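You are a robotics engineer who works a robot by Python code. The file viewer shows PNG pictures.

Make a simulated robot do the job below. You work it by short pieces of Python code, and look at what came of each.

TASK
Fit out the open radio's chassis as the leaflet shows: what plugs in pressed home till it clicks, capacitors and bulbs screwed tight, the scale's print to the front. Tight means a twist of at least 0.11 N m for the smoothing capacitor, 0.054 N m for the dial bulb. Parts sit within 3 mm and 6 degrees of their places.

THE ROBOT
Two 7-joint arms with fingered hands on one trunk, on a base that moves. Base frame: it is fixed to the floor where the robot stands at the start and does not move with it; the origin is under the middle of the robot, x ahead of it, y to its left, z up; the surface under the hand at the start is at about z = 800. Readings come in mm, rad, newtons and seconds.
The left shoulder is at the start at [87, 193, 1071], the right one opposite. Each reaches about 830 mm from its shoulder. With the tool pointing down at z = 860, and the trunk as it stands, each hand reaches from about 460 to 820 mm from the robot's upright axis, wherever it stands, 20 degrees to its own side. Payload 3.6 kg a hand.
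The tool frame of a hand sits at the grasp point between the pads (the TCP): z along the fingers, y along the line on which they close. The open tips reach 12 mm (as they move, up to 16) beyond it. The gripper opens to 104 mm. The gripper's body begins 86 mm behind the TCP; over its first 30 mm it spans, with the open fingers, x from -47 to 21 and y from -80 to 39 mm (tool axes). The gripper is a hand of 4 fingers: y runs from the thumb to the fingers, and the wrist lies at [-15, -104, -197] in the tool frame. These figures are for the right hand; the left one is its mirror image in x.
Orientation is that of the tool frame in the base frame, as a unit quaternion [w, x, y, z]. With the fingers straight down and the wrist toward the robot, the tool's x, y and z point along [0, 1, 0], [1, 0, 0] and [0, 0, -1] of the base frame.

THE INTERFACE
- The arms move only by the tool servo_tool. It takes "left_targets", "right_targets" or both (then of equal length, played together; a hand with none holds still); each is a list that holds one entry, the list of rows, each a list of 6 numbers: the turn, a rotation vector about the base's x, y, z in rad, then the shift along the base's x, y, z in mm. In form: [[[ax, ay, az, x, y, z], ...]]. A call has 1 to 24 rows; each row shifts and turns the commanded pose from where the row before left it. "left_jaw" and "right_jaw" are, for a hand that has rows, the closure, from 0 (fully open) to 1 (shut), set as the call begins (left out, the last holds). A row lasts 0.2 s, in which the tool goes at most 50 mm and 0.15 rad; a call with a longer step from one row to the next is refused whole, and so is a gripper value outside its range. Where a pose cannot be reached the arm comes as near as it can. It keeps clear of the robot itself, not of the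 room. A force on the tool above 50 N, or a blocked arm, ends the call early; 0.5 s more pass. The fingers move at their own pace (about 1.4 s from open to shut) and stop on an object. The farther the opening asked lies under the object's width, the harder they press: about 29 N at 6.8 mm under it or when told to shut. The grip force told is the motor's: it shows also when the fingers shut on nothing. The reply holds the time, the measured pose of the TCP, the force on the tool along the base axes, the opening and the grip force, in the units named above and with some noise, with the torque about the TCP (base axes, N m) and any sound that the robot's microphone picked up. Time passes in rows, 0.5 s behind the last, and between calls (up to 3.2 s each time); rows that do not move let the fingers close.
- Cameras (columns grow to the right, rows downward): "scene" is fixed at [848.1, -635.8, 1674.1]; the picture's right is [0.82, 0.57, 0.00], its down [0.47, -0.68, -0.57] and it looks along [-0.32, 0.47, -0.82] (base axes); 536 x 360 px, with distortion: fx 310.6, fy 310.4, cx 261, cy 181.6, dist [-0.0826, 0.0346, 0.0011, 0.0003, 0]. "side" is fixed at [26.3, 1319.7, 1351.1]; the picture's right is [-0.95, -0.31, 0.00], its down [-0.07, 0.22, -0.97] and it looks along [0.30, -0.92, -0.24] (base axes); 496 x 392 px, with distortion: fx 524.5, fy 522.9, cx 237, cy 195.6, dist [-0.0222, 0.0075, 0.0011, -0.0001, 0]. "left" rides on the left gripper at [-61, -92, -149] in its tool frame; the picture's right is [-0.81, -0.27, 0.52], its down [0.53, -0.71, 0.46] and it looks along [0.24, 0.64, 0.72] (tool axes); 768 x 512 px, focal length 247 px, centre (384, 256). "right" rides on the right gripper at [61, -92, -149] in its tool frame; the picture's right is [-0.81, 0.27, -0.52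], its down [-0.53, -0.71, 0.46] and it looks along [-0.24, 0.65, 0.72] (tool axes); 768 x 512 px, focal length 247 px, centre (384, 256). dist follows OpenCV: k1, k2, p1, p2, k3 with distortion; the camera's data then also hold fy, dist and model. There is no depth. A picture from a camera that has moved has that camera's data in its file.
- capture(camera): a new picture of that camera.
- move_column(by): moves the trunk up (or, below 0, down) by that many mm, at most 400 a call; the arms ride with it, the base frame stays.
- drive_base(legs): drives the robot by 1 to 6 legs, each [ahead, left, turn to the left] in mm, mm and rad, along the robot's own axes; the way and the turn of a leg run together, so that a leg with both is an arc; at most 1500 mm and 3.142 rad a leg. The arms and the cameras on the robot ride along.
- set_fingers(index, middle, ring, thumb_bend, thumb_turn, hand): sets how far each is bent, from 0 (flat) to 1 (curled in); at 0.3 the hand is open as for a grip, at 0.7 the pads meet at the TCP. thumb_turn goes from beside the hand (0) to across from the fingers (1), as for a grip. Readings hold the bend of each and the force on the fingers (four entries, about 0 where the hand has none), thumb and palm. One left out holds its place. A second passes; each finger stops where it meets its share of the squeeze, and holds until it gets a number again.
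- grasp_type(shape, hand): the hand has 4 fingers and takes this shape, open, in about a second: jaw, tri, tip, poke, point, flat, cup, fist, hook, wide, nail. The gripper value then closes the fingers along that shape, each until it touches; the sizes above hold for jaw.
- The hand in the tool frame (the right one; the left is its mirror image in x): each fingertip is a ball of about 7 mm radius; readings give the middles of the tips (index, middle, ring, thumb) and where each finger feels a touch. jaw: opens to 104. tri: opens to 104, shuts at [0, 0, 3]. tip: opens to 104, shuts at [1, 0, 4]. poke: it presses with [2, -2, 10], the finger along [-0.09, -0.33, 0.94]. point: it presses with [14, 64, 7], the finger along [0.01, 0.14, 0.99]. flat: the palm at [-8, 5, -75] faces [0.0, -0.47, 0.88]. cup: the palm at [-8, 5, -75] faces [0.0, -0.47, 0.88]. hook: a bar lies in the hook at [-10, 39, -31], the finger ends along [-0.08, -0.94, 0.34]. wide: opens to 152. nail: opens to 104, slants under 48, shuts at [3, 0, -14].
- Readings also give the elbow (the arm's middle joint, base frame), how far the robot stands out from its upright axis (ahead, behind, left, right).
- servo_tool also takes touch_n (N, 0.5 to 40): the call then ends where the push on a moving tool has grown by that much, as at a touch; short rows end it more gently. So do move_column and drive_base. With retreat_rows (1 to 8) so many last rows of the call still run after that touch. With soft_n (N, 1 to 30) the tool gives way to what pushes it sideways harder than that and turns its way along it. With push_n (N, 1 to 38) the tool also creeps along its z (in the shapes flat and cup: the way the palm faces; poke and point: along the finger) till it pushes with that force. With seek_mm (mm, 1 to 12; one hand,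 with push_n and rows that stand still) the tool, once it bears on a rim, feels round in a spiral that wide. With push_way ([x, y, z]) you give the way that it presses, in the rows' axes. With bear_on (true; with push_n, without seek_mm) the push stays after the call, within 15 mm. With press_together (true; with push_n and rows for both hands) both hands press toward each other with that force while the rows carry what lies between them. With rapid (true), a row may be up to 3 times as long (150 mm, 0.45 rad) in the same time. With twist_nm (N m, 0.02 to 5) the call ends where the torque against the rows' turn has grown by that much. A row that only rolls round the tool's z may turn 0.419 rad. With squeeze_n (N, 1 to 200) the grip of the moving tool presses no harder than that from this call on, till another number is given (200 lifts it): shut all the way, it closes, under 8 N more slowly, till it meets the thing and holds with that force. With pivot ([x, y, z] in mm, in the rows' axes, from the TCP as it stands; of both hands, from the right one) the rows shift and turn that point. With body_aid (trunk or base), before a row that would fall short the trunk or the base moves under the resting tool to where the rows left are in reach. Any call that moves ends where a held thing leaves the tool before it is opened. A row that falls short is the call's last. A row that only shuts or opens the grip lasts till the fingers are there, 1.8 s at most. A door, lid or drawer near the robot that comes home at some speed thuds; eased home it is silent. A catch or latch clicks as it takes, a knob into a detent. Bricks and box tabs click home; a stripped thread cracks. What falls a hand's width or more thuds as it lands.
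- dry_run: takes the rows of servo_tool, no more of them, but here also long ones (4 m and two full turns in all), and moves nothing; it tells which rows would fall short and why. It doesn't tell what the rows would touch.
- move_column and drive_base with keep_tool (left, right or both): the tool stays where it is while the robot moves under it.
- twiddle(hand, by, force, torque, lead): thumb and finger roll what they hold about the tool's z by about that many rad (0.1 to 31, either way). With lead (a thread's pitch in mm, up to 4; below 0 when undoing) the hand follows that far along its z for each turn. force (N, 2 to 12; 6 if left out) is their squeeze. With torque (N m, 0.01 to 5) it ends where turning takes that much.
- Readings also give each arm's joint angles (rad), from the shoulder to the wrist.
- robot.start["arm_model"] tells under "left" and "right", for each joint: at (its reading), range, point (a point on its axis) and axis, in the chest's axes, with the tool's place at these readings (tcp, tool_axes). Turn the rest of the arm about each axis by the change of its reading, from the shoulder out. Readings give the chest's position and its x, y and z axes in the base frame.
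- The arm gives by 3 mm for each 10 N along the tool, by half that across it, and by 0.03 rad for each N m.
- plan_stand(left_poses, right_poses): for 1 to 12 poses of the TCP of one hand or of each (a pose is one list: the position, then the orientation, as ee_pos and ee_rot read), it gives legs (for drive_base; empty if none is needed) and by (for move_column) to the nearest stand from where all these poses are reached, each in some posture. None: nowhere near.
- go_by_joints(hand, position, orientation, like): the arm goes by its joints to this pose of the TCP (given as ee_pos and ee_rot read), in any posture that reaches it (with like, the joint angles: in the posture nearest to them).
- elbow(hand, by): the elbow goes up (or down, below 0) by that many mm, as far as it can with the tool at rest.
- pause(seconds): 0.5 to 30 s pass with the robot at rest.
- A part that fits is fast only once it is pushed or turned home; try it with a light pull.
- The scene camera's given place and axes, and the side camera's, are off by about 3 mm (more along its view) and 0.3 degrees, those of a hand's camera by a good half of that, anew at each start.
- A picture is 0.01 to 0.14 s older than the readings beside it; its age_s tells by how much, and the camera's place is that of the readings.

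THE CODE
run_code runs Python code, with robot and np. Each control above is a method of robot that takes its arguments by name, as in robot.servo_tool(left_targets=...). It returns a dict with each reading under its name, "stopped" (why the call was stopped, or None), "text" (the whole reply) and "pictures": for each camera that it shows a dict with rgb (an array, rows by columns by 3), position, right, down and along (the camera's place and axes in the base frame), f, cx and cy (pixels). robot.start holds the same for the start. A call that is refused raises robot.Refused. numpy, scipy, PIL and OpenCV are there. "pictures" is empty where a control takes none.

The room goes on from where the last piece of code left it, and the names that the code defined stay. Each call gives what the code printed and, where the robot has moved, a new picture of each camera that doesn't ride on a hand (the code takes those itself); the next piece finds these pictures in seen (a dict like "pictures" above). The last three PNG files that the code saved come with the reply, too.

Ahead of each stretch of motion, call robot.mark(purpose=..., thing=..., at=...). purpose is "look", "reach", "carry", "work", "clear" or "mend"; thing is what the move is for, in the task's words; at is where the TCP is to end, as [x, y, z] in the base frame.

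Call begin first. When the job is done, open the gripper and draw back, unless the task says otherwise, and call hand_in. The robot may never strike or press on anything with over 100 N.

Request:
begin()

```text
The code runs in /workdir/runs/start0.
clock: 0.0
left_ee_pos: [574.4, 89.3, 1128.9]
left_ee_rot: [0.0, 0.706, 0.708, 0.0]
left_ft_force: [0.3, -0.1, 1.0]
left_moment: [0.0, -0.01, 0.01]
left_width: 103.8
left_grasp_force: 0.0
left_shape: jaw
left_bend: [0.3, 0.3, 0.3, 0.3, 0.97]
left_finger forces: [0.1, 0.0, 0.0, 0.0, 0.0, 0.0]
left_fingertips: [[-6.1, 57.7, 3.1], [11.7, 59.1, 4.6], [28.1, 59.9, -0.5], [-0.7, -58.7, 2.4]]
left_joint angles: [2.274, 0.384, -0.836, 1.553, 1.007, -2.011, 0.852]
left_elbow: [380.4, 289.7, 1120.5]
right_ee_pos: [399.4, -272.4, 1149.6]
right_ee_rot: [0.0, 0.707, 0.707, -0.001]
right_ft_force: [0.0, 0.5, -0.7]
right_moment: [-0.05, 0.01, 0.01]
right_width: 103.4
right_grasp_force: 0.1
right_shape: jaw
right_bend: [0.3, 0.3, 0.3, 0.3, 0.97]
right_finger forces: [0.0, 0.0, 0.0, 0.0, 0.0, 0.1]
right_fingertips: [[6.2, 58.1, 3.3], [-11.0, 59.2, 3.8], [-28.2, 58.2, 0.5], [0.9, -59.1, 2.2]]
right_joint angles: [2.48, 1.155, -0.834, 2.063, -1.485, 2.011, -2.264]
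right_elbow: [217.9, -467.0, 1131.9]
trunk travel left (down, up): [-300.0, 236.0]
robot x, y, heading: [5.1, 2.7, 0.006]
stands out: [651.0, 284.0, 366.0, 545.0]
chest position: [69.8, 0.3, 1080.7]
chest axes: [[0.8266, 0.0, -0.5628], [0.0, 1.0, 0.0], [0.5628, 0.0, 0.8266]]
at 0 s; pictures: scene, side
```

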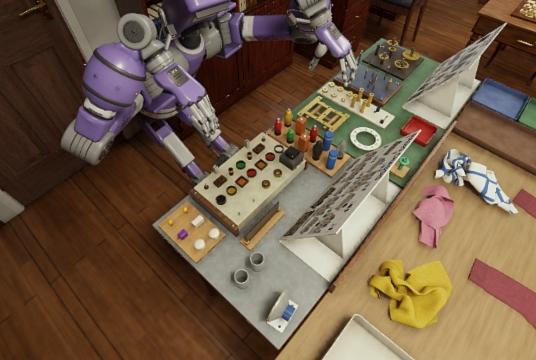

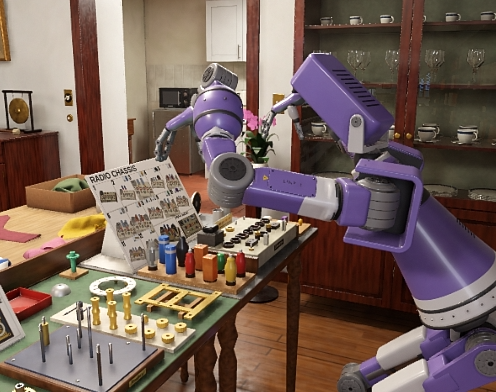

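```python
from PIL import Image
import cv2, json
print(robot.start.keys())
print(robot.start['arm_model'])
def save(p,name,scale=1,crop=None):
    im=Image.fromarray(p['rgb'] if isinstance(p,dict) else p)
    if crop: im=im.crop(crop)
    if scale!=1: im=im.resize((int(im.width*scale),int(im.height*scale)),Image.LANCZOS)
    im.save(name)
r=robot.capture(camera='left'); L0=r['pictures']['left']
r=robot.capture(camera='right'); R0=r['pictures']['right']
print({k:v for k,v in L0.items() if k!='rgb'})
print({k:v for k,v in R0.items() if k!='rgb'})
print({k:v for k,v in robot.start['pictures']['scene'].items() if k!='rgb'})
save(L0,'L0.png',2);save(R0,'R0.png',2)
save(robot.start['pictures']['scene'],'S0.png',4,(130,60,450,350))
```

```text
dict_keys(['stopped', 'text', 'clock', 'left_ee_pos', 'left_ee_rot', 'left_ft_force', 'left_moment', 'left_width', 'left_grasp_force', 'left_shape', 'left_bend', 'left_finger forces', 'left_fingertips', 'left_joint angles', 'left_elbow', 'right_ee_pos', 'right_ee_rot', 'right_ft_force', 'right_moment', 'right_width', 'right_grasp_force', 'right_shape', 'right_bend', 'right_finger forces', 'right_fingertips', 'right_joint angles', 'right_elbow', 'trunk travel left (down, up)', 'robot x, y, heading', 'stands out', 'chest position', 'chest axes', 'pictures', 'arm_model'])
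{'left': {'at': [2.27504, 0.38415, -0.83531, 1.55422, 1.00775, -2.0101, 0.85242], 'range': [[-1.15192, 2.96706], [-0.40143, 2.56563], [-2.56563, 2.56563], [0.03491, 2.51327], [-2.86234, 2.86234], [-2.00713, 2.00713], [-3.00197, 3.00197]], 'point': [[20.0, 124.6, 0.0], [20.0, 192.6, 0.0], [86.1, 227.7, 56.2], [234.0, 289.5, 207.4], [235.3, 237.9, 289.2], [194.0, 104.5, 426.5], [246.0, 104.5, 408.8]], 'axis': [[0.0, -1.0, 0.0], [-0.6474, 0.0, 0.7621], [-0.7066, -0.3747, -0.6002], [0.6717, -0.622, -0.4024], [0.2108, 0.6812, -0.7011], [-0.242, -0.6585, -0.7126], [-0.9468, -0.0001, 0.3217]], 'slides': [False, False, False, False, False, False, False], 'tcp': [391.3, 89.5, 322.2], 'tool_axes': [[-0.0003, 1.0, -0.0004], [0.8267, 0.0005, 0.5626], [0.5626, -0.0002, -0.8267]]}, 'right': {'at': [2.47994, 1.15454, -0.83497, 2.0635, -1.4851, 2.00992, -2.26334], 'range': [[-1.15192, 2.96706], [-0.40143, 2.56563], [-2.56563, 2.56563], [0.03491, 2.51327], [-2.86234, 2.86234], [-2.00713, 2.00713], [-3.00197, 3.00197]], 'point': [[20.0, -124.6, 0.0], [20.0, -192.6, 0.0], [43.3, -278.2, 29.9], [94.2, -469.2, 127.2], [79.0, -424.4, 211.4], [36.5, -288.0, 345.3], [88.6, -288.0, 327.7]], 'axis': [[0.0, -1.0, 0.0], [0.789, 0.0, -0.6144], [0.2484, -0.9146, 0.319], [-0.962, -0.2714, -0.029], [-0.2171, 0.6966, 0.6838], [-0.247, 0.6385, -0.7289], [0.9471, 0.0, -0.321]], 'slides': [False, False, False, False, False, False, False], 'tcp': [233.9, -273.0, 241.2], 'tool_axes': [[0.0, 1.0, -0.0001], [0.8263, 0.0001, 0.5632], [0.5632, -0.0001, -0.8263]]}}
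{'position': array([ 483.1,   29.8, 1278. ]), 'right': array([-0.2754, -0.8106, -0.5167]), 'down': array([-0.7132,  0.5327, -0.4557]), 'along': array([ 0.6447,  0.243 , -0.7248]), 'f': 247.3, 'cx': 384.0, 'cy': 256.0, 'age_s': 0.045}
{'position': array([ 308.3, -212. , 1299.7]), 'right': array([ 0.2736, -0.8108,  0.5175]), 'down': array([-0.7137, -0.5318, -0.4559]), 'along': array([ 0.6448, -0.2446, -0.7242]), 'f': 247.3, 'cx': 384.0, 'cy': 256.0, 'age_s': 0.033}
{'position': array([ 848.1, -635.8, 1674.1]), 'right': array([0.82  , 0.5723, 0.    ]), 'down': array([ 0.4713, -0.6752, -0.5674]), 'along': array([-0.3248,  0.4653, -0.8234]), 'f': 310.6, 'cx': 261.0, 'cy': 181.6, 'fy': 310.4, 'dist': array([-0.0826,  0.0346,  0.0011,  0.0003,  0.    ]), 'model': 'radial', 'age_s': 0.022}
at 0 s; pictures: L0.png, R0.png, S0.png
```

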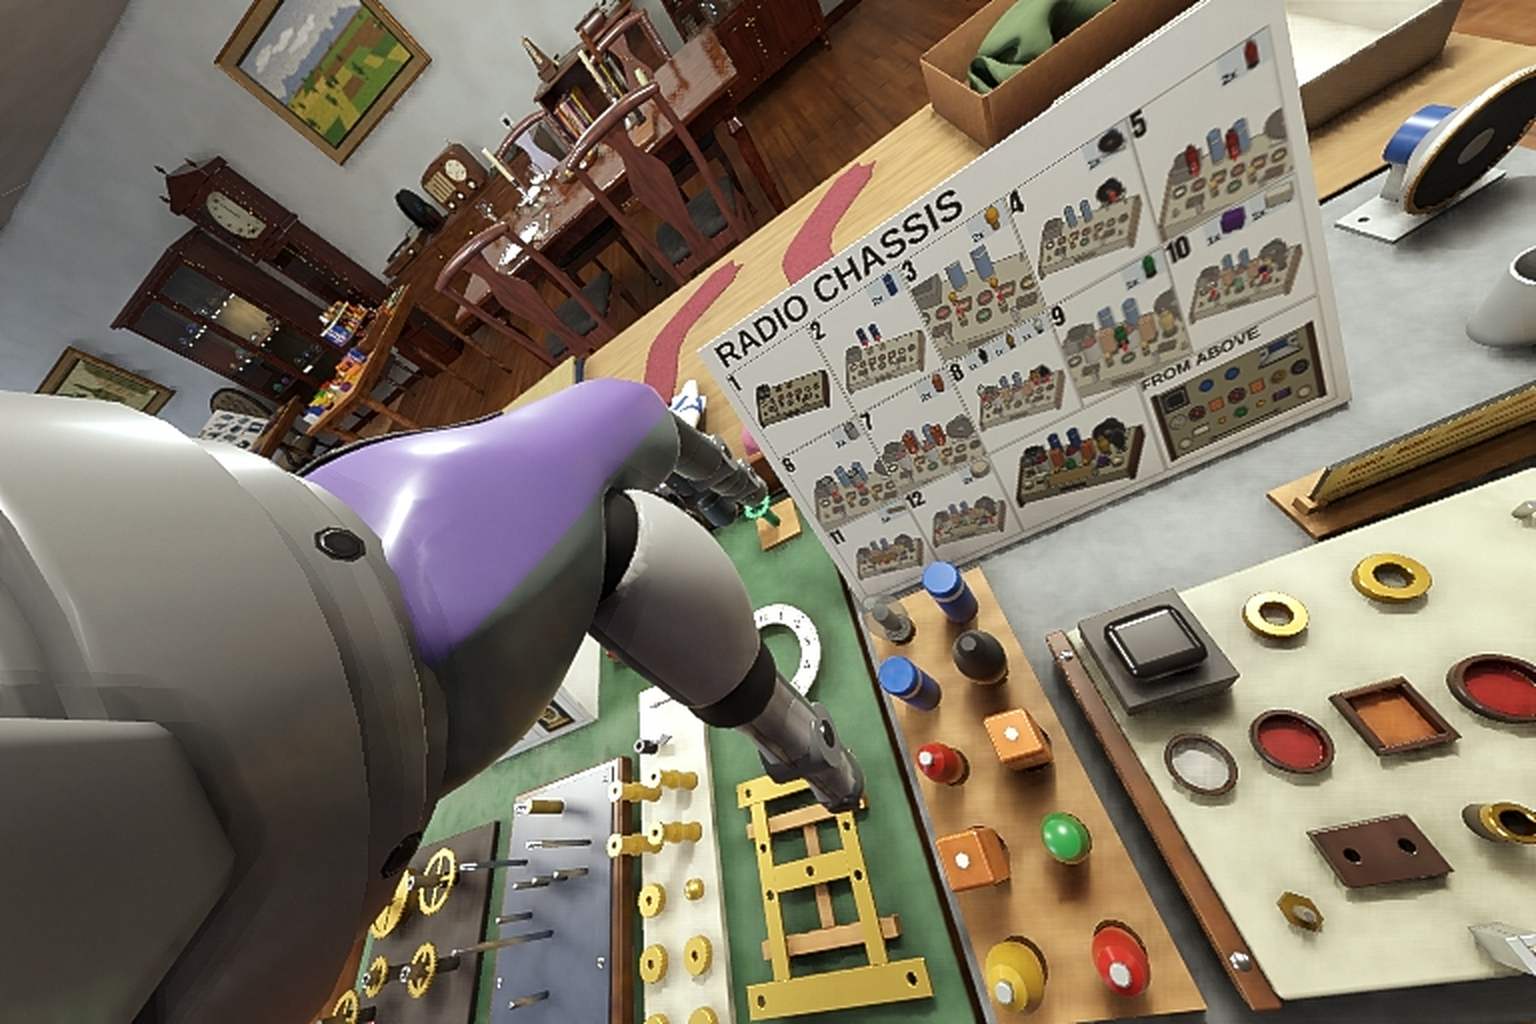

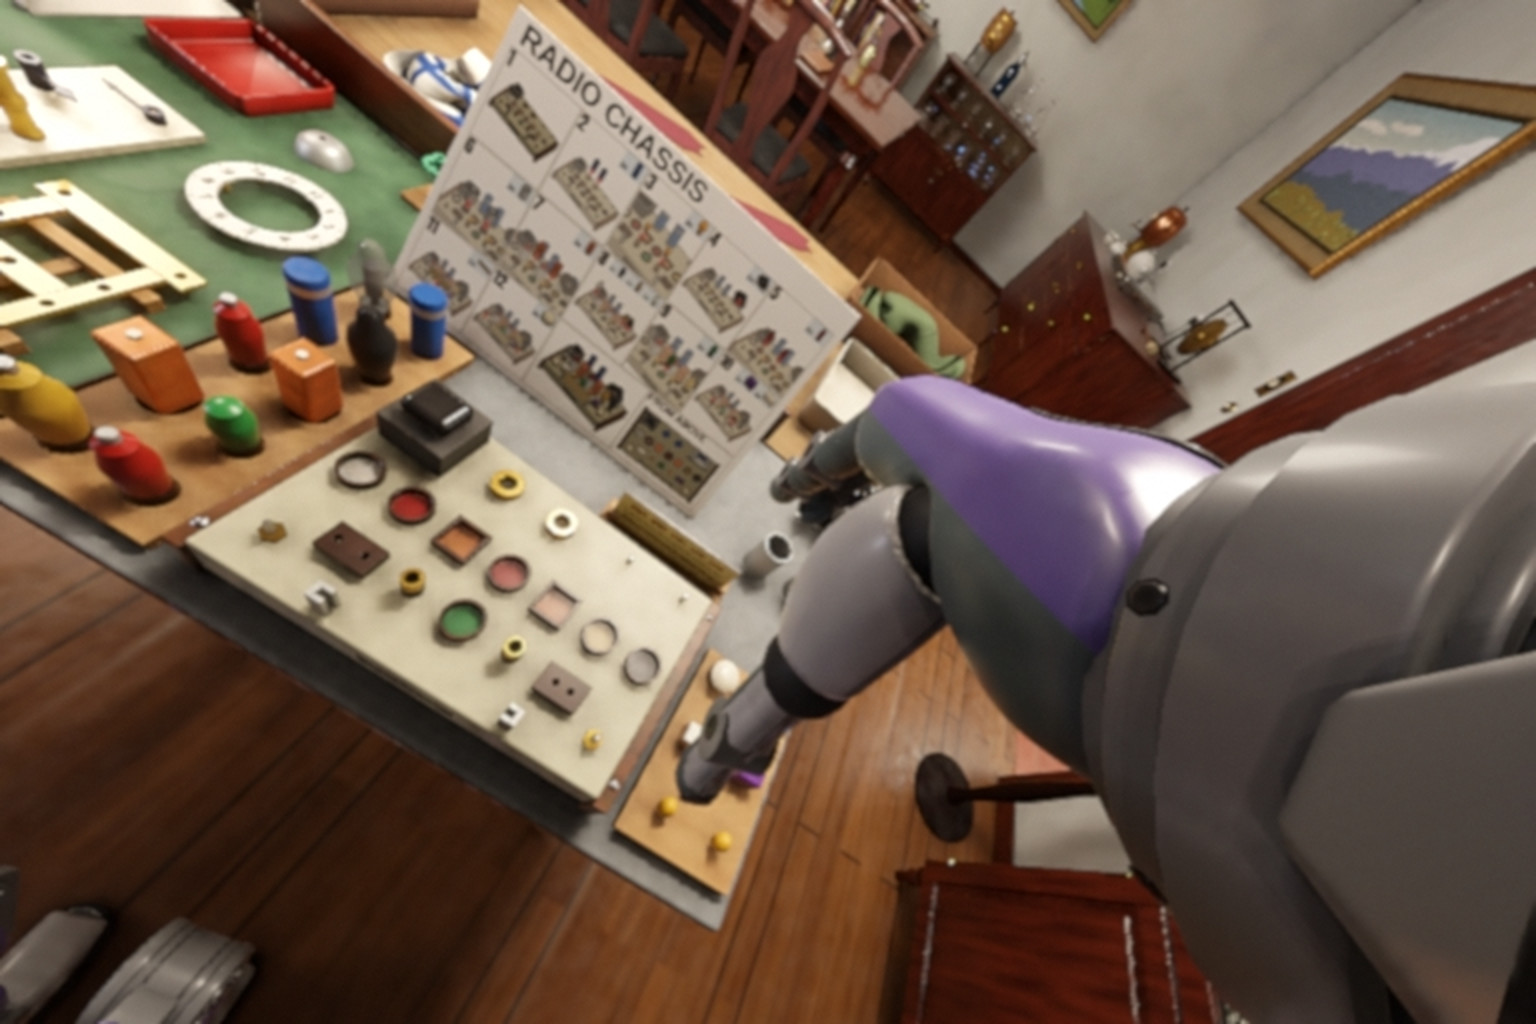

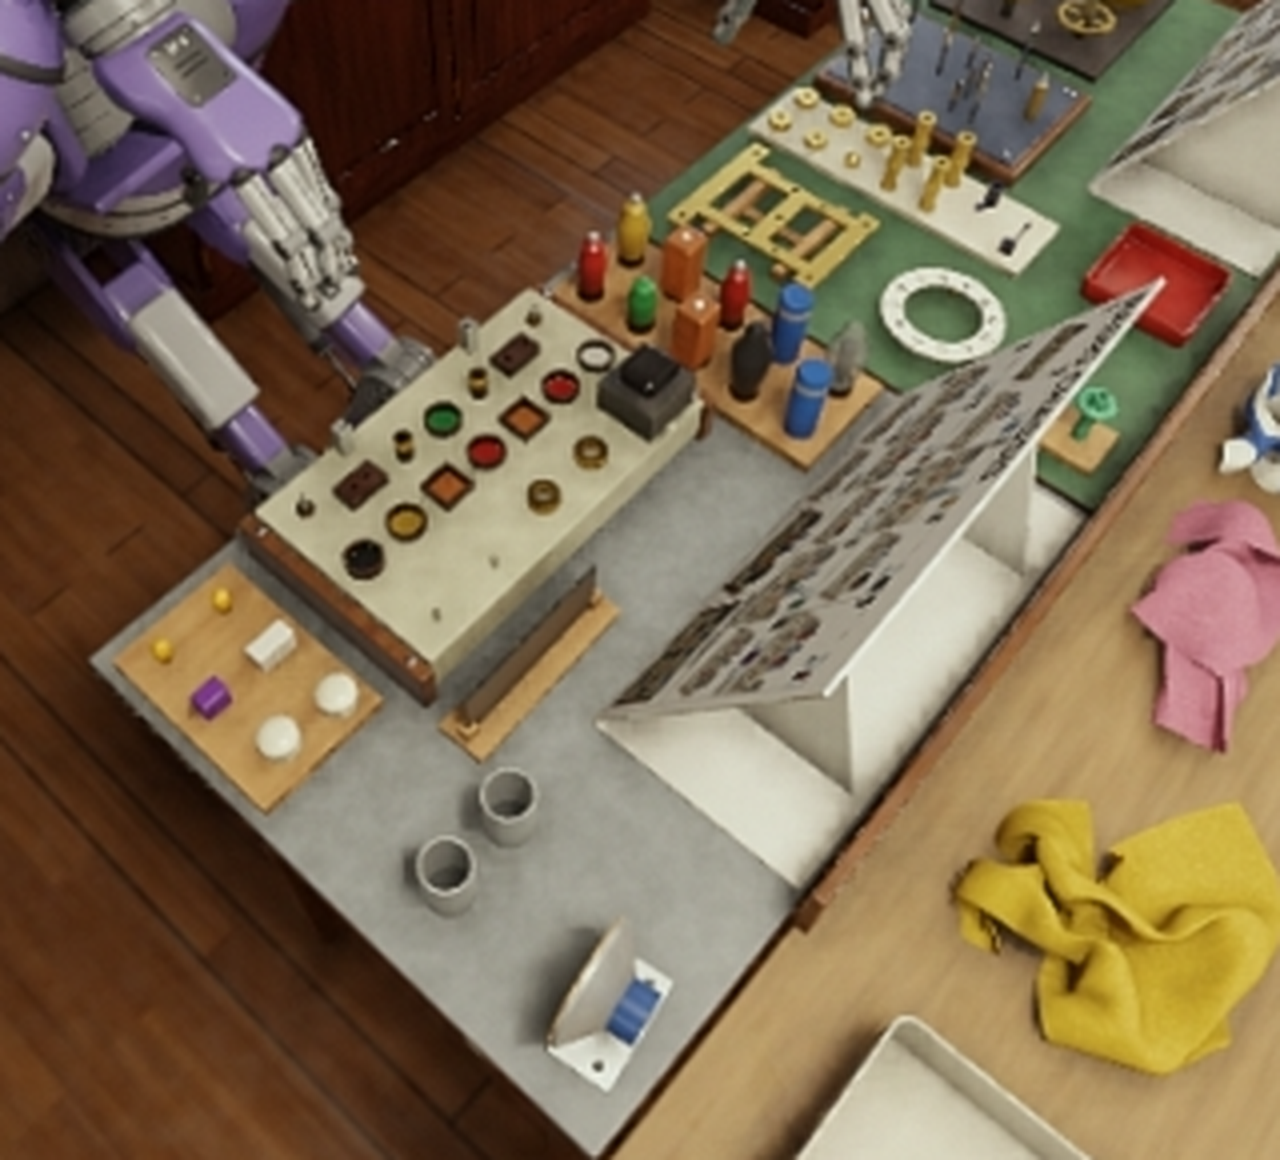

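```python
def avg(cam,n=6):
    ps=[robot.capture(camera=cam)['pictures'][cam] for i in range(n)]
    p=dict(ps[-1]); p['rgb']=np.mean([q['rgb'].astype(np.float32) for q in ps],0).round().astype(np.uint8)
    for k in ['position','right','down','along']:
        p[k]=np.mean([q[k] for q in ps],0)
    return p
L0=avg('left'); R0=avg('right'); S0=avg('scene'); D0=avg('side')
src=np.float32([[699,350],[1275,-35],[1351,402],[866,606]])/2
dst=np.float32([[0,0],[1800,0],[1800,1300],[0,1300]])
H=cv2.getPerspectiveTransform(src,dst)
w=cv2.warpPerspective(L0['rgb'],H,(1800,1300),flags=cv2.INTER_LANCZOS4)
save(w,'leaf.png')
save(D0,'side.png',5,(80,140,330,310))
```

```text
at 0 s; pictures: leaf.png, side.png
```

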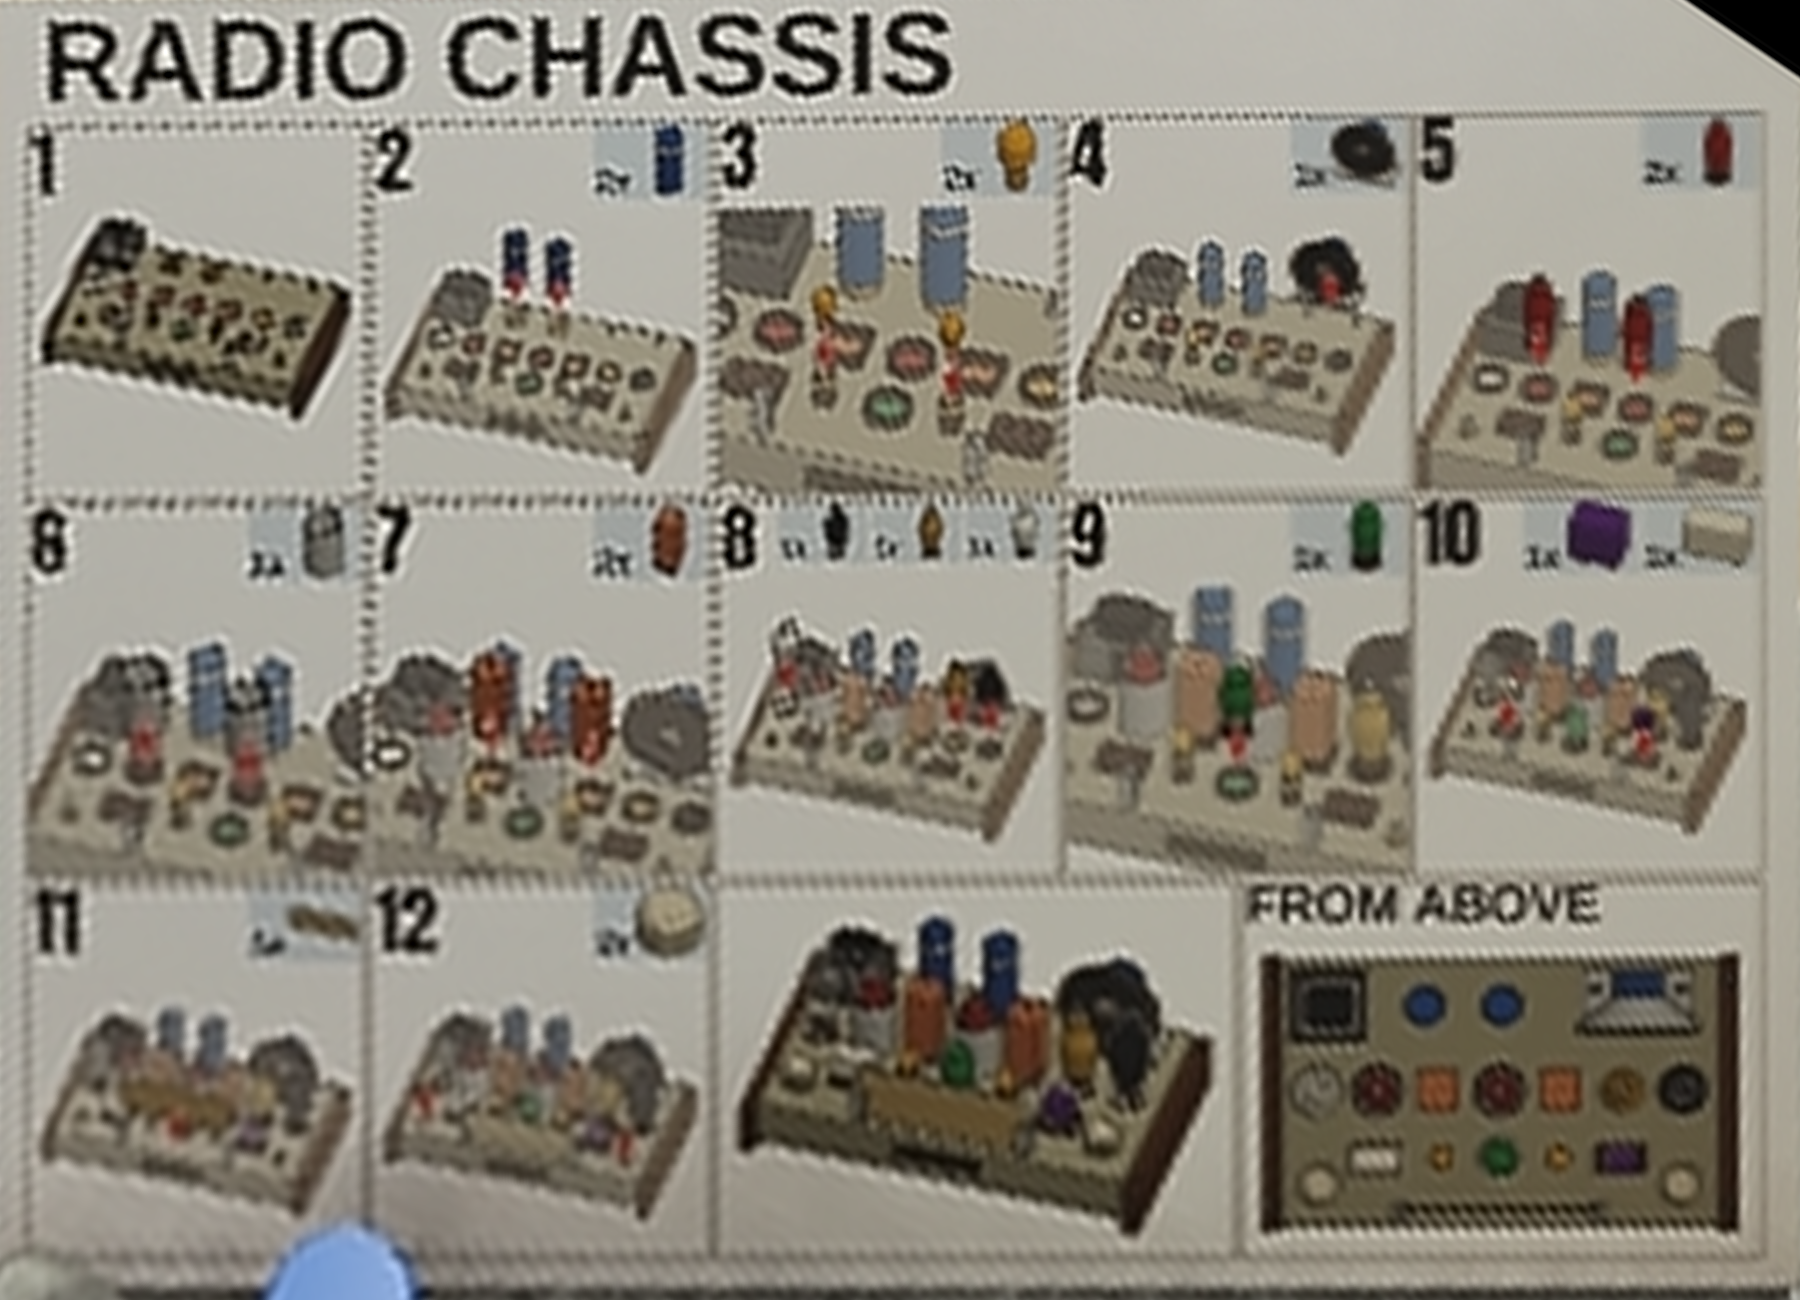

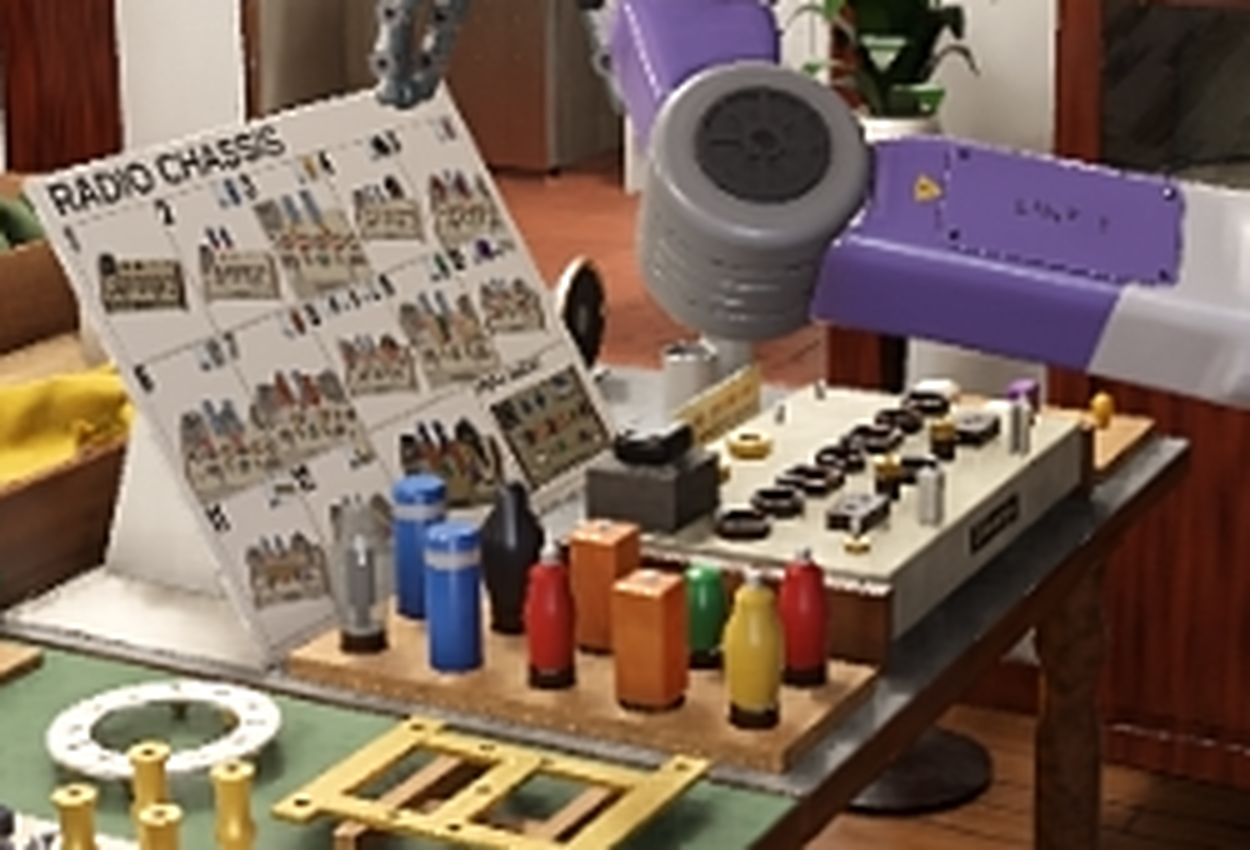

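```python
import pickle, os
print(os.getcwd())
from PIL import ImageDraw
def zoom(p,name,crop,s=5,pts=None,grid=10):
    im=Image.fromarray(p['rgb']).crop(crop)
    im=im.resize((int(im.width*s),int(im.height*s)),Image.BICUBIC)
    d=ImageDraw.Draw(im)
    x0,y0,x1,y1=crop
    if grid:
        for x in range((x0//grid+1)*grid,x1,grid):
            X=(x-x0+0.5)*s; d.line([X,0,X,6],fill=(255,255,0)); 
            if x%(2*grid)==0: d.text((X-8,8),str(x),fill=(255,255,0))
        for y in range((y0//grid+1)*grid,y1,grid):
            Y=(y-y0+0.5)*s; d.line([0,Y,6,Y],fill=(255,255,0)); 
            if y%(2*grid)==0: d.text((8,Y-5),str(y),fill=(255,255,0))
    if pts is not None:
        for q in pts:
            X=(q[0]-x0+0.5)*s;Y=(q[1]-y0+0.5)*s
            d.ellipse([X-1.5,Y-1.5,X+1.5,Y+1.5],fill=(0,255,255))
    im.save(name)
zoom(L0,'a.png',(420,270,768,512),5)
zoom(R0,'b.png',(0,110,400,460),4)
zoom(S0,'c.png',(150,100,360,340),6)
pickle.dump(dict(L0=L0,R0=R0,S0=S0,D0=D0),open('p0.pkl','wb'))
```

```text
/workdir/runs/start0
at 0 s; pictures: a.png, b.png, c.png
```

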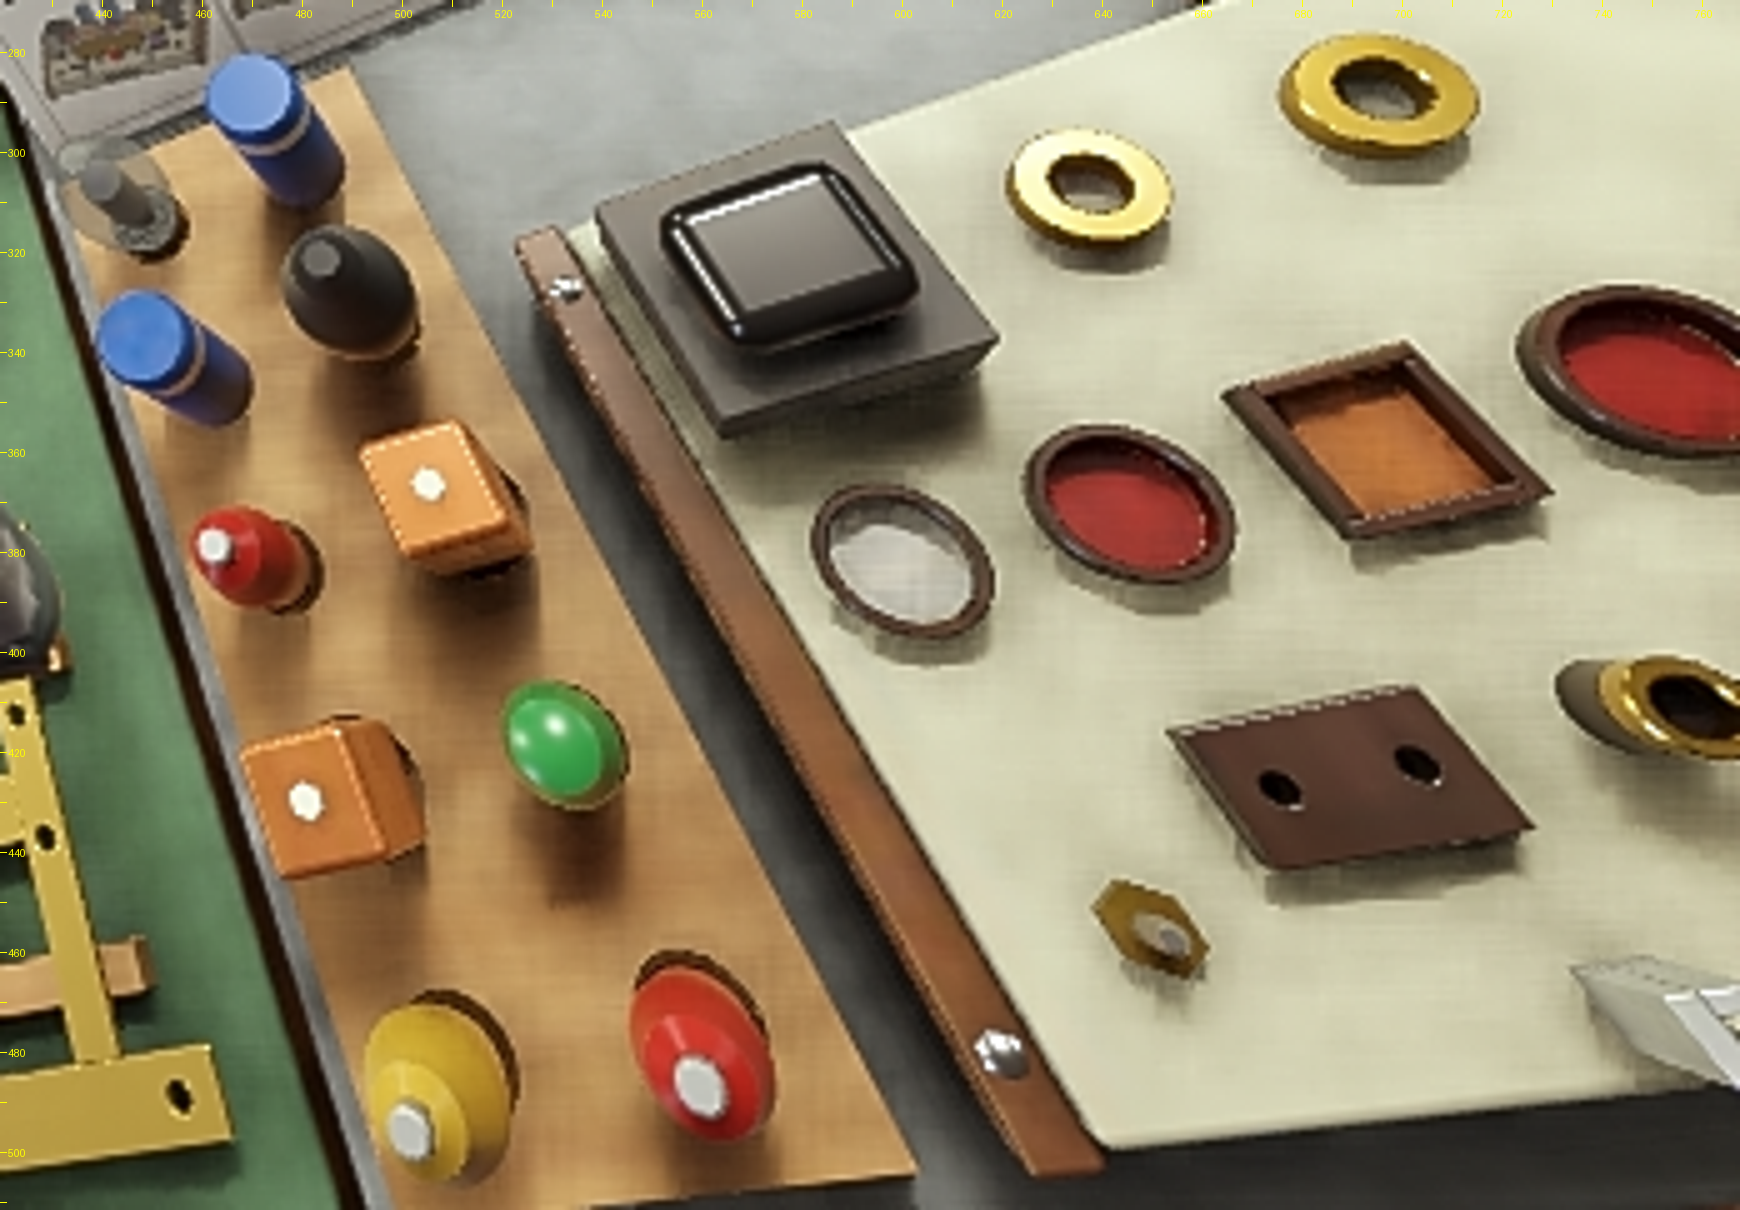

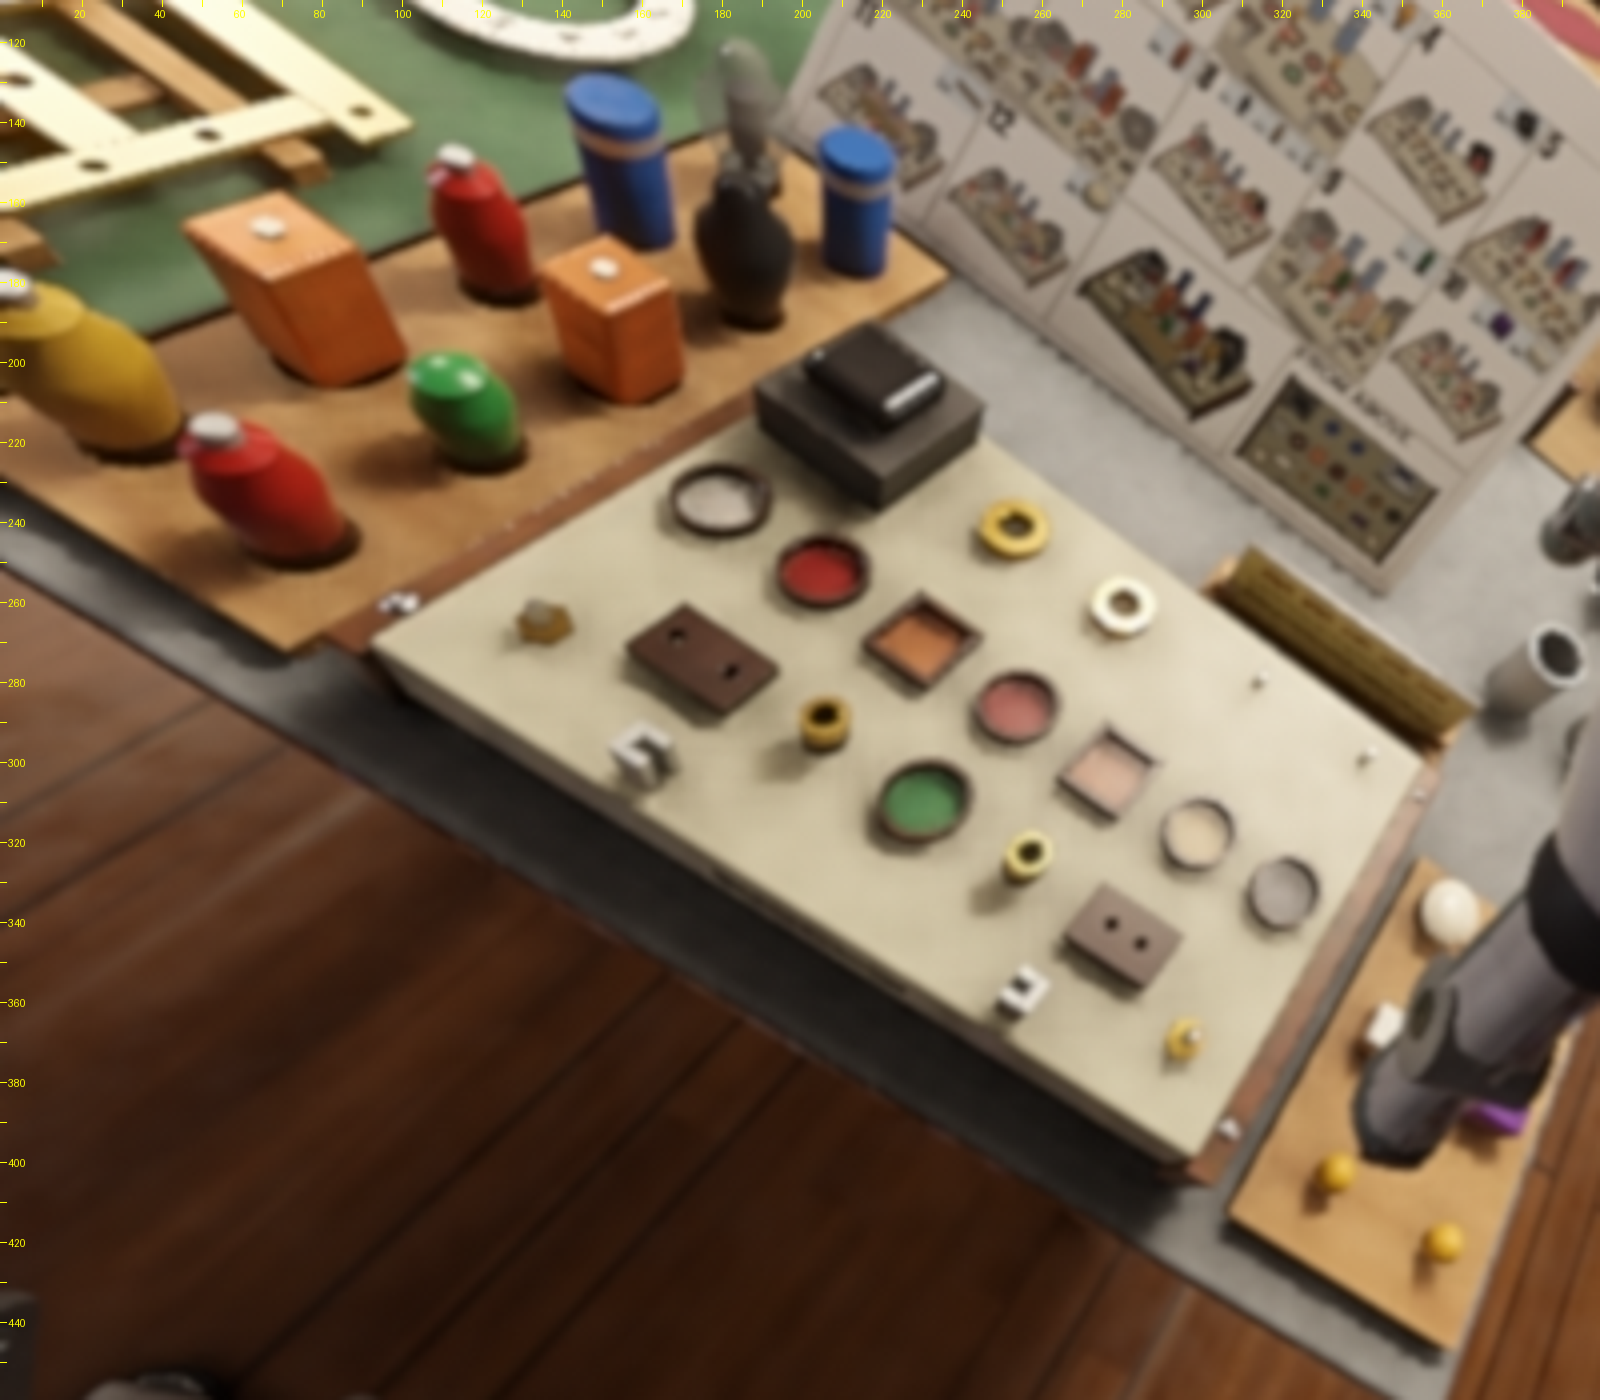

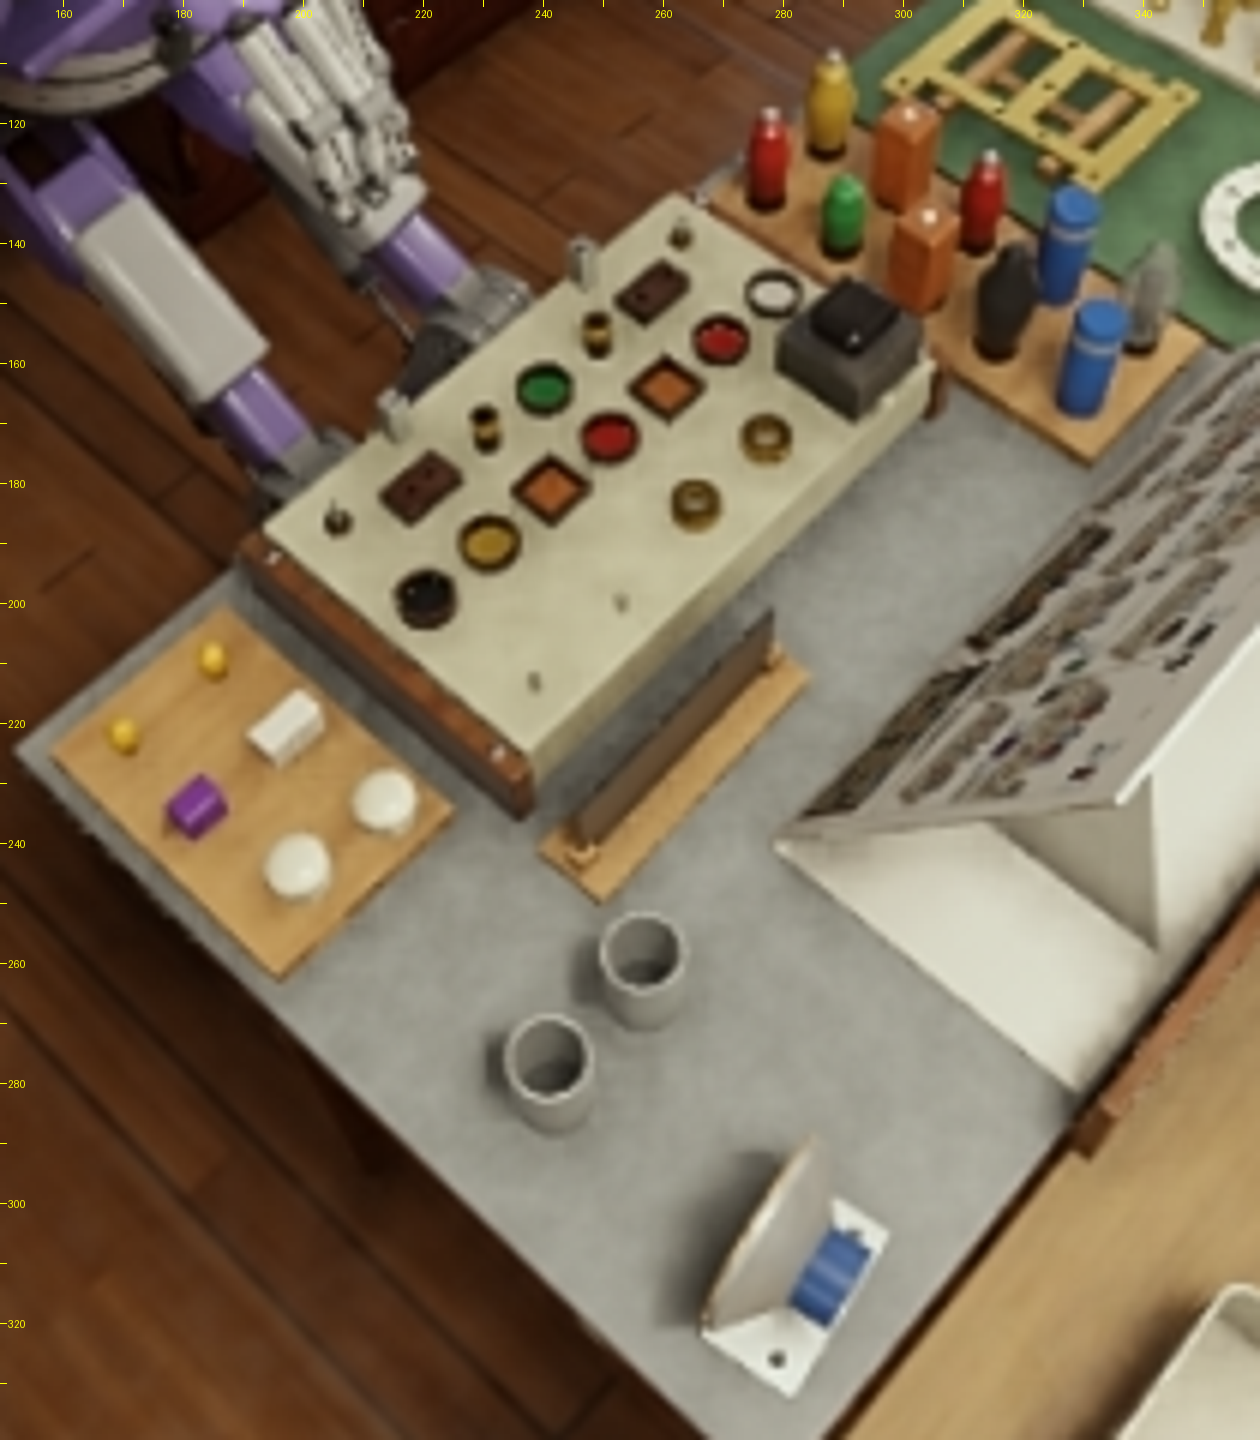

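```python
from scipy.optimize import least_squares
from scipy.spatial.transform import Rotation as Rot
def camR(p):
    M=np.array([p['right'],p['down'],p['along']]); U,_,Vt=np.linalg.svd(M); return U@Vt
def proj(p,X):
    X=np.atleast_2d(np.asarray(X,float)); c=(X-p['position'])@camR(p).T
    x=c[:,0]/c[:,2]; y=c[:,1]/c[:,2]
    if 'dist' in p:
        k1,k2,p1,p2,k3=p['dist']; r2=x*x+y*y; rad=1+k1*r2+k2*r2**2+k3*r2**3
        x,y=x*rad+2*p1*x*y+p2*(r2+2*x*x), y*rad+p1*(r2+2*y*y)+2*p2*x*y
    return np.stack([p['f']*x+p['cx'],p.get('fy',p['f'])*y+p['cy']],1)
def ray(p,uv):
    x=(uv[0]-p['cx'])/p['f']; y=(uv[1]-p['cy'])/p.get('fy',p['f'])
    if 'dist' in p:
        q=cv2.undistortPoints(np.array([[[x,y]]],float),np.eye(3),np.array(p['dist'],float))[0,0]; x,y=q
    d=camR(p).T@np.array([x,y,1.]); return d/np.linalg.norm(d)
def onz(p,uv,z):
    d=ray(p,uv); return p['position']+d*(z-p['position'][2])/d[2]
def tri(obs):
    A=np.zeros((3,3));b=np.zeros(3)
    for p,uv in obs:
        d=ray(p,uv); M=np.eye(3)-np.outer(d,d); A+=M; b+=M@p['position']
    X=np.linalg.solve(A,b)
    r=least_squares(lambda X:np.concatenate([proj(p,X)[0]-uv for p,uv in obs]),X)
    return r.x,r.fun
a=lambda x,y:('L',np.array([420+x/5,270+y/5]))
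b=lambda x,y:('R',np.array([x/4,110+y/4]))
c=lambda x,y:('S',np.array([150+x/6,100+y/6]))
d_=lambda x,y:('D',np.array([80+x/5,140+y/5]))
C0=dict(L=L0,R=R0,S=S0,D=D0)
OB=dict(
nut1=[a(1090,183),b(1014,525),c(766,434),d_(748,440)],
nut2=[a(1383,88),b(1124,603),c(695,499)],
scrFL=[a(1002,1052),b(398,603),c(702,198)],
scrFR=[b(1228,1128),c(273,557)],
scrBR=[b(1420,795),c(498,752)],
plFL=[a(1108,1147),b(372,642),c(675,194)],
plFR=[b(1190,1160),c(263,526)],
plBR=[b(1425,763),c(525,752)],
hL1=[a(1280,788),b(677,635),c(643+18,283)],
hL2=[a(1418,765),b(731,670),c(643,299)],
hR1=[b(1112,924),c(431,480)],
hR2=[b(1141,943),c(411,497)],
or1=[a(428,484),b(604,268),c(929,215),d_(605,527)],
or2=[a(305,800),b(267,227),c(909,114),d_(650,578)],
redA=[a(700,1086),b(212,428),c(771,115),d_(805,552)],
redB=[a(213,546),b(455,155),c(990,157),d_(551,545)],
yel=[a(408,1132),b(5,282),c(835,56),d_(755,575)],
bluA=[a(253,92),b(857,150),c(1102,318),d_(420,482)],
bluB=[a(143,334),b(613,100),c(1076,203),d_(453,528)],
blk=[a(322,260),b(738,183),c(1018,250),d_(514,484)],
sClear=[a(902,560),b(719,498),c(774,292),d_(743,516)],
sRed1=[a(1130,502),b(823,570),c(720,338),d_(778,497)],
sOr1=[a(1388,440),b(923,640),c(667,386)],
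sRed2=[b(1017,706),c(609,436)],
sOr2=[b(1109,772),c(551,489)],
sYel=[b(1198,833),c(490,542)],
sBlk=[b(1284,891),c(426,597)],
sGrn=[b(924,800),c(545,387)],
bs1=[a(1692,705),b(824,714),c(597,324),d_(889,460)],
bs2=[b(1030,852),c(485,418),d_(941,424)],
kn1=[a(1170,940),b(537,610),c(682,229)],
kn2=[b(1195,1034),c(336,510)],
pin1=[b(1262,679),c(620,598),d_(781,406)],
pin2=[b(1370,753),c(533,677),d_(820,383)],
bulb1=[b(1337,1171),c(212,657),d_(1102,404)],
bulb2=[b(1444,1242),c(123,734)],
knobA=[b(1449,910),c(385,797)],
can1=[b(1557,651),c(642,950),d_(688,351)],
trayFR=[a(916,1172),b(285,652)],
trayBR=[a(350,67),b(950,273),c(1088,465)],
tray2FL=[b(1228,1215),c(222,603)],
tray2FR=[b(1450,1350),c(50,752)],
tray2BL=[b(1422,856),c(456,808)],
trA=[a(724,436),b(880,483),c(776,345)],
trB=[a(999,338),b(984,405),c(853,392)],
)
np.set_printoptions(precision=1,suppress=True,linewidth=160)
for k,o in OB.items():
    X,res=tri([(C0[n],uv) for n,uv in o]); print(k,X,res)
```

```text
nut1 [ 547.2 -116.4  871.7] [ 2.   0.1 -0.6  0.  -1.  -2.3 -8.1  2.3]
nut2 [ 542.5 -174.7  867.2] [-0.3 -0.6 -0.3  0.8 -0.6 -0.8]
scrFL [414.3  16.6 851.9] [ 0.  -0.8 -0.6  0.3 -1.1 -0.7]
scrFR [ 375.1 -324.7  847.8] [-0.2 -0.3 -0.8  0.1]
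scrBR [ 544.  -346.   848.9] [-0.1 -0.2 -0.3  0.1]
plFL [398.9   9.8 855.1] [ 0.2 -1.4 -1.1  0.7 -1.2 -1.3]
plFR [ 359.7 -315.   851.9] [-0.2 -0.4 -0.9  0.1]
plBR [ 557.6 -340.2  855.5] [-0.  -0.1 -0.1  0. ]
hL1 [440.2 -56.6 867. ] [-0.1 -1.1 -0.6  1.3 -0.  -2. ]
hL2 [437.5 -77.9 868.8] [-0.1 -1.2 -0.9  1.  -1.3 -1.5]
hR1 [ 420.7 -243.6  861. ] [-0.1 -0.1 -0.3  0.1]
hR2 [ 419.1 -257.5  860.6] [-0.  -0.  -0.1  0. ]
or1 [547.2  57.3 882. ] [-0.1 -0.6 -0.6  0.9 -0.5 -0.4 -1.1 -0.6]
or2 [494.9 124.5 881.7] [ 0.1 -0.8 -0.7  1.  -0.4 -0.8 -1.1 -0.6]
redA [427.3  71.8 885.7] [-0.  -0.8 -0.6  1.  -0.9 -1.  -1.  -0.6]
redB [554.  116.2 888.5] [ 0.5 -0.7 -0.5  0.4 -0.5 -1.2 -1.2  0.2]
yel [435.2 131.1 893.2] [ 0.2 -1.5 -1.2  1.3 -0.8 -1.  -1.1 -0.8]
bluA [666.2  41.3 889.7] [ 0.  -0.1  0.   0.6 -0.5 -1.  -1.1 -0.2]
bluB [614.1 108.4 890.3] [ 0.  -0.3 -0.3  0.7 -0.6 -0.8 -1.1 -0.3]
blk [606.3  49.7 898.1] [ 0.2 -0.1 -0.3  0.7 -0.8 -0.7 -1.8 -0.5]
sClear [495.5 -27.8 864.1] [-0.1 -0.6 -0.3  0.6 -0.9 -1.2 -0.6  0.2]
sRed1 [490.  -73.7 863.1] [-0.2 -0.4 -0.3  0.9 -0.7 -0.9 -0.7 -0.3]
sOr1 [ 484.  -119.7  864.1] [-0.3 -0.6 -0.3  0.7 -1.1 -1. ]
sRed2 [ 481.3 -163.8  859.3] [ 0.   0.   0.1 -0. ]
sOr2 [ 475.5 -210.   857.9] [-0.1 -0.1 -0.2  0.1]
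sYel [ 469.8 -255.8  858.9] [-0.1 -0.2 -0.3  0.1]
sBlk [ 464.3 -301.3  860.2] [-0.1 -0.1 -0.2  0.1]
sGrn [ 431.7 -157.5  858.4] [-0.1 -0.1 -0.2  0.1]
bs1 [ 434.8 -115.   879.8] [-0.2 -0.6 -0.6  1.3 -0.8 -1.2 -1.  -0.6]
bs2 [ 426.3 -202.3  876.4] [-0.1  0.3 -0.3 -0.2 -1.  -0.1]
kn1 [425.6 -21.6 871.4] [-0.  -1.4 -0.9  1.  -1.2 -1.8]
kn2 [ 396.  -291.8  869.8] [-0.1 -0.2 -0.6  0.1]
pin1 [ 546.4 -246.3  864.8] [-0.   0.4 -0.4 -0.3 -1.1 -0.1]
pin2 [ 539.6 -309.2  865.9] [-0.3  0.6 -0.1  0.1 -1.1 -0.6]
bulb1 [ 376.5 -380.8  837.5] [ 0.5  1.5 -1.7 -2.1 -5.8  1.8]
bulb2 [ 372.1 -441.1  827.5] [-0.2 -0.3 -0.7  0. ]
knobA [ 505.9 -390.3  828.5] [-0.1 -0.1 -0.2  0. ]
can1 [ 663.6 -389.3  857.5] [-0.2  0.9  0.3 -0.1 -0.9 -0.7]
trayFR [394.   45.8 812. ] [ 0.4 -0.9 -0.8  0.2]
trayBR [694.3   8.2 811.2] [-0.3 -0.7 -0.3  1.2  0.4 -1. ]
tray2FL [ 351.8 -348.9  812. ] [-0.2 -0.3 -0.7  0.1]
tray2FR [ 338.4 -466.9  810.6] [-0.2 -0.3 -0.7 -0. ]
tray2BL [ 532.1 -370.6  812.8] [-0.2 -0.3 -0.5  0.1]
trA [545.5 -32.6 814.8] [  6.2  -9.8 -14.1   1.8   9.4   6.3]
trB [539.9 -79.2 897.1] [ -2.9 -16.8 -15.   13.  -10.7  -8.6]
at 0 s; pictures: none, as the robot has not moved
```

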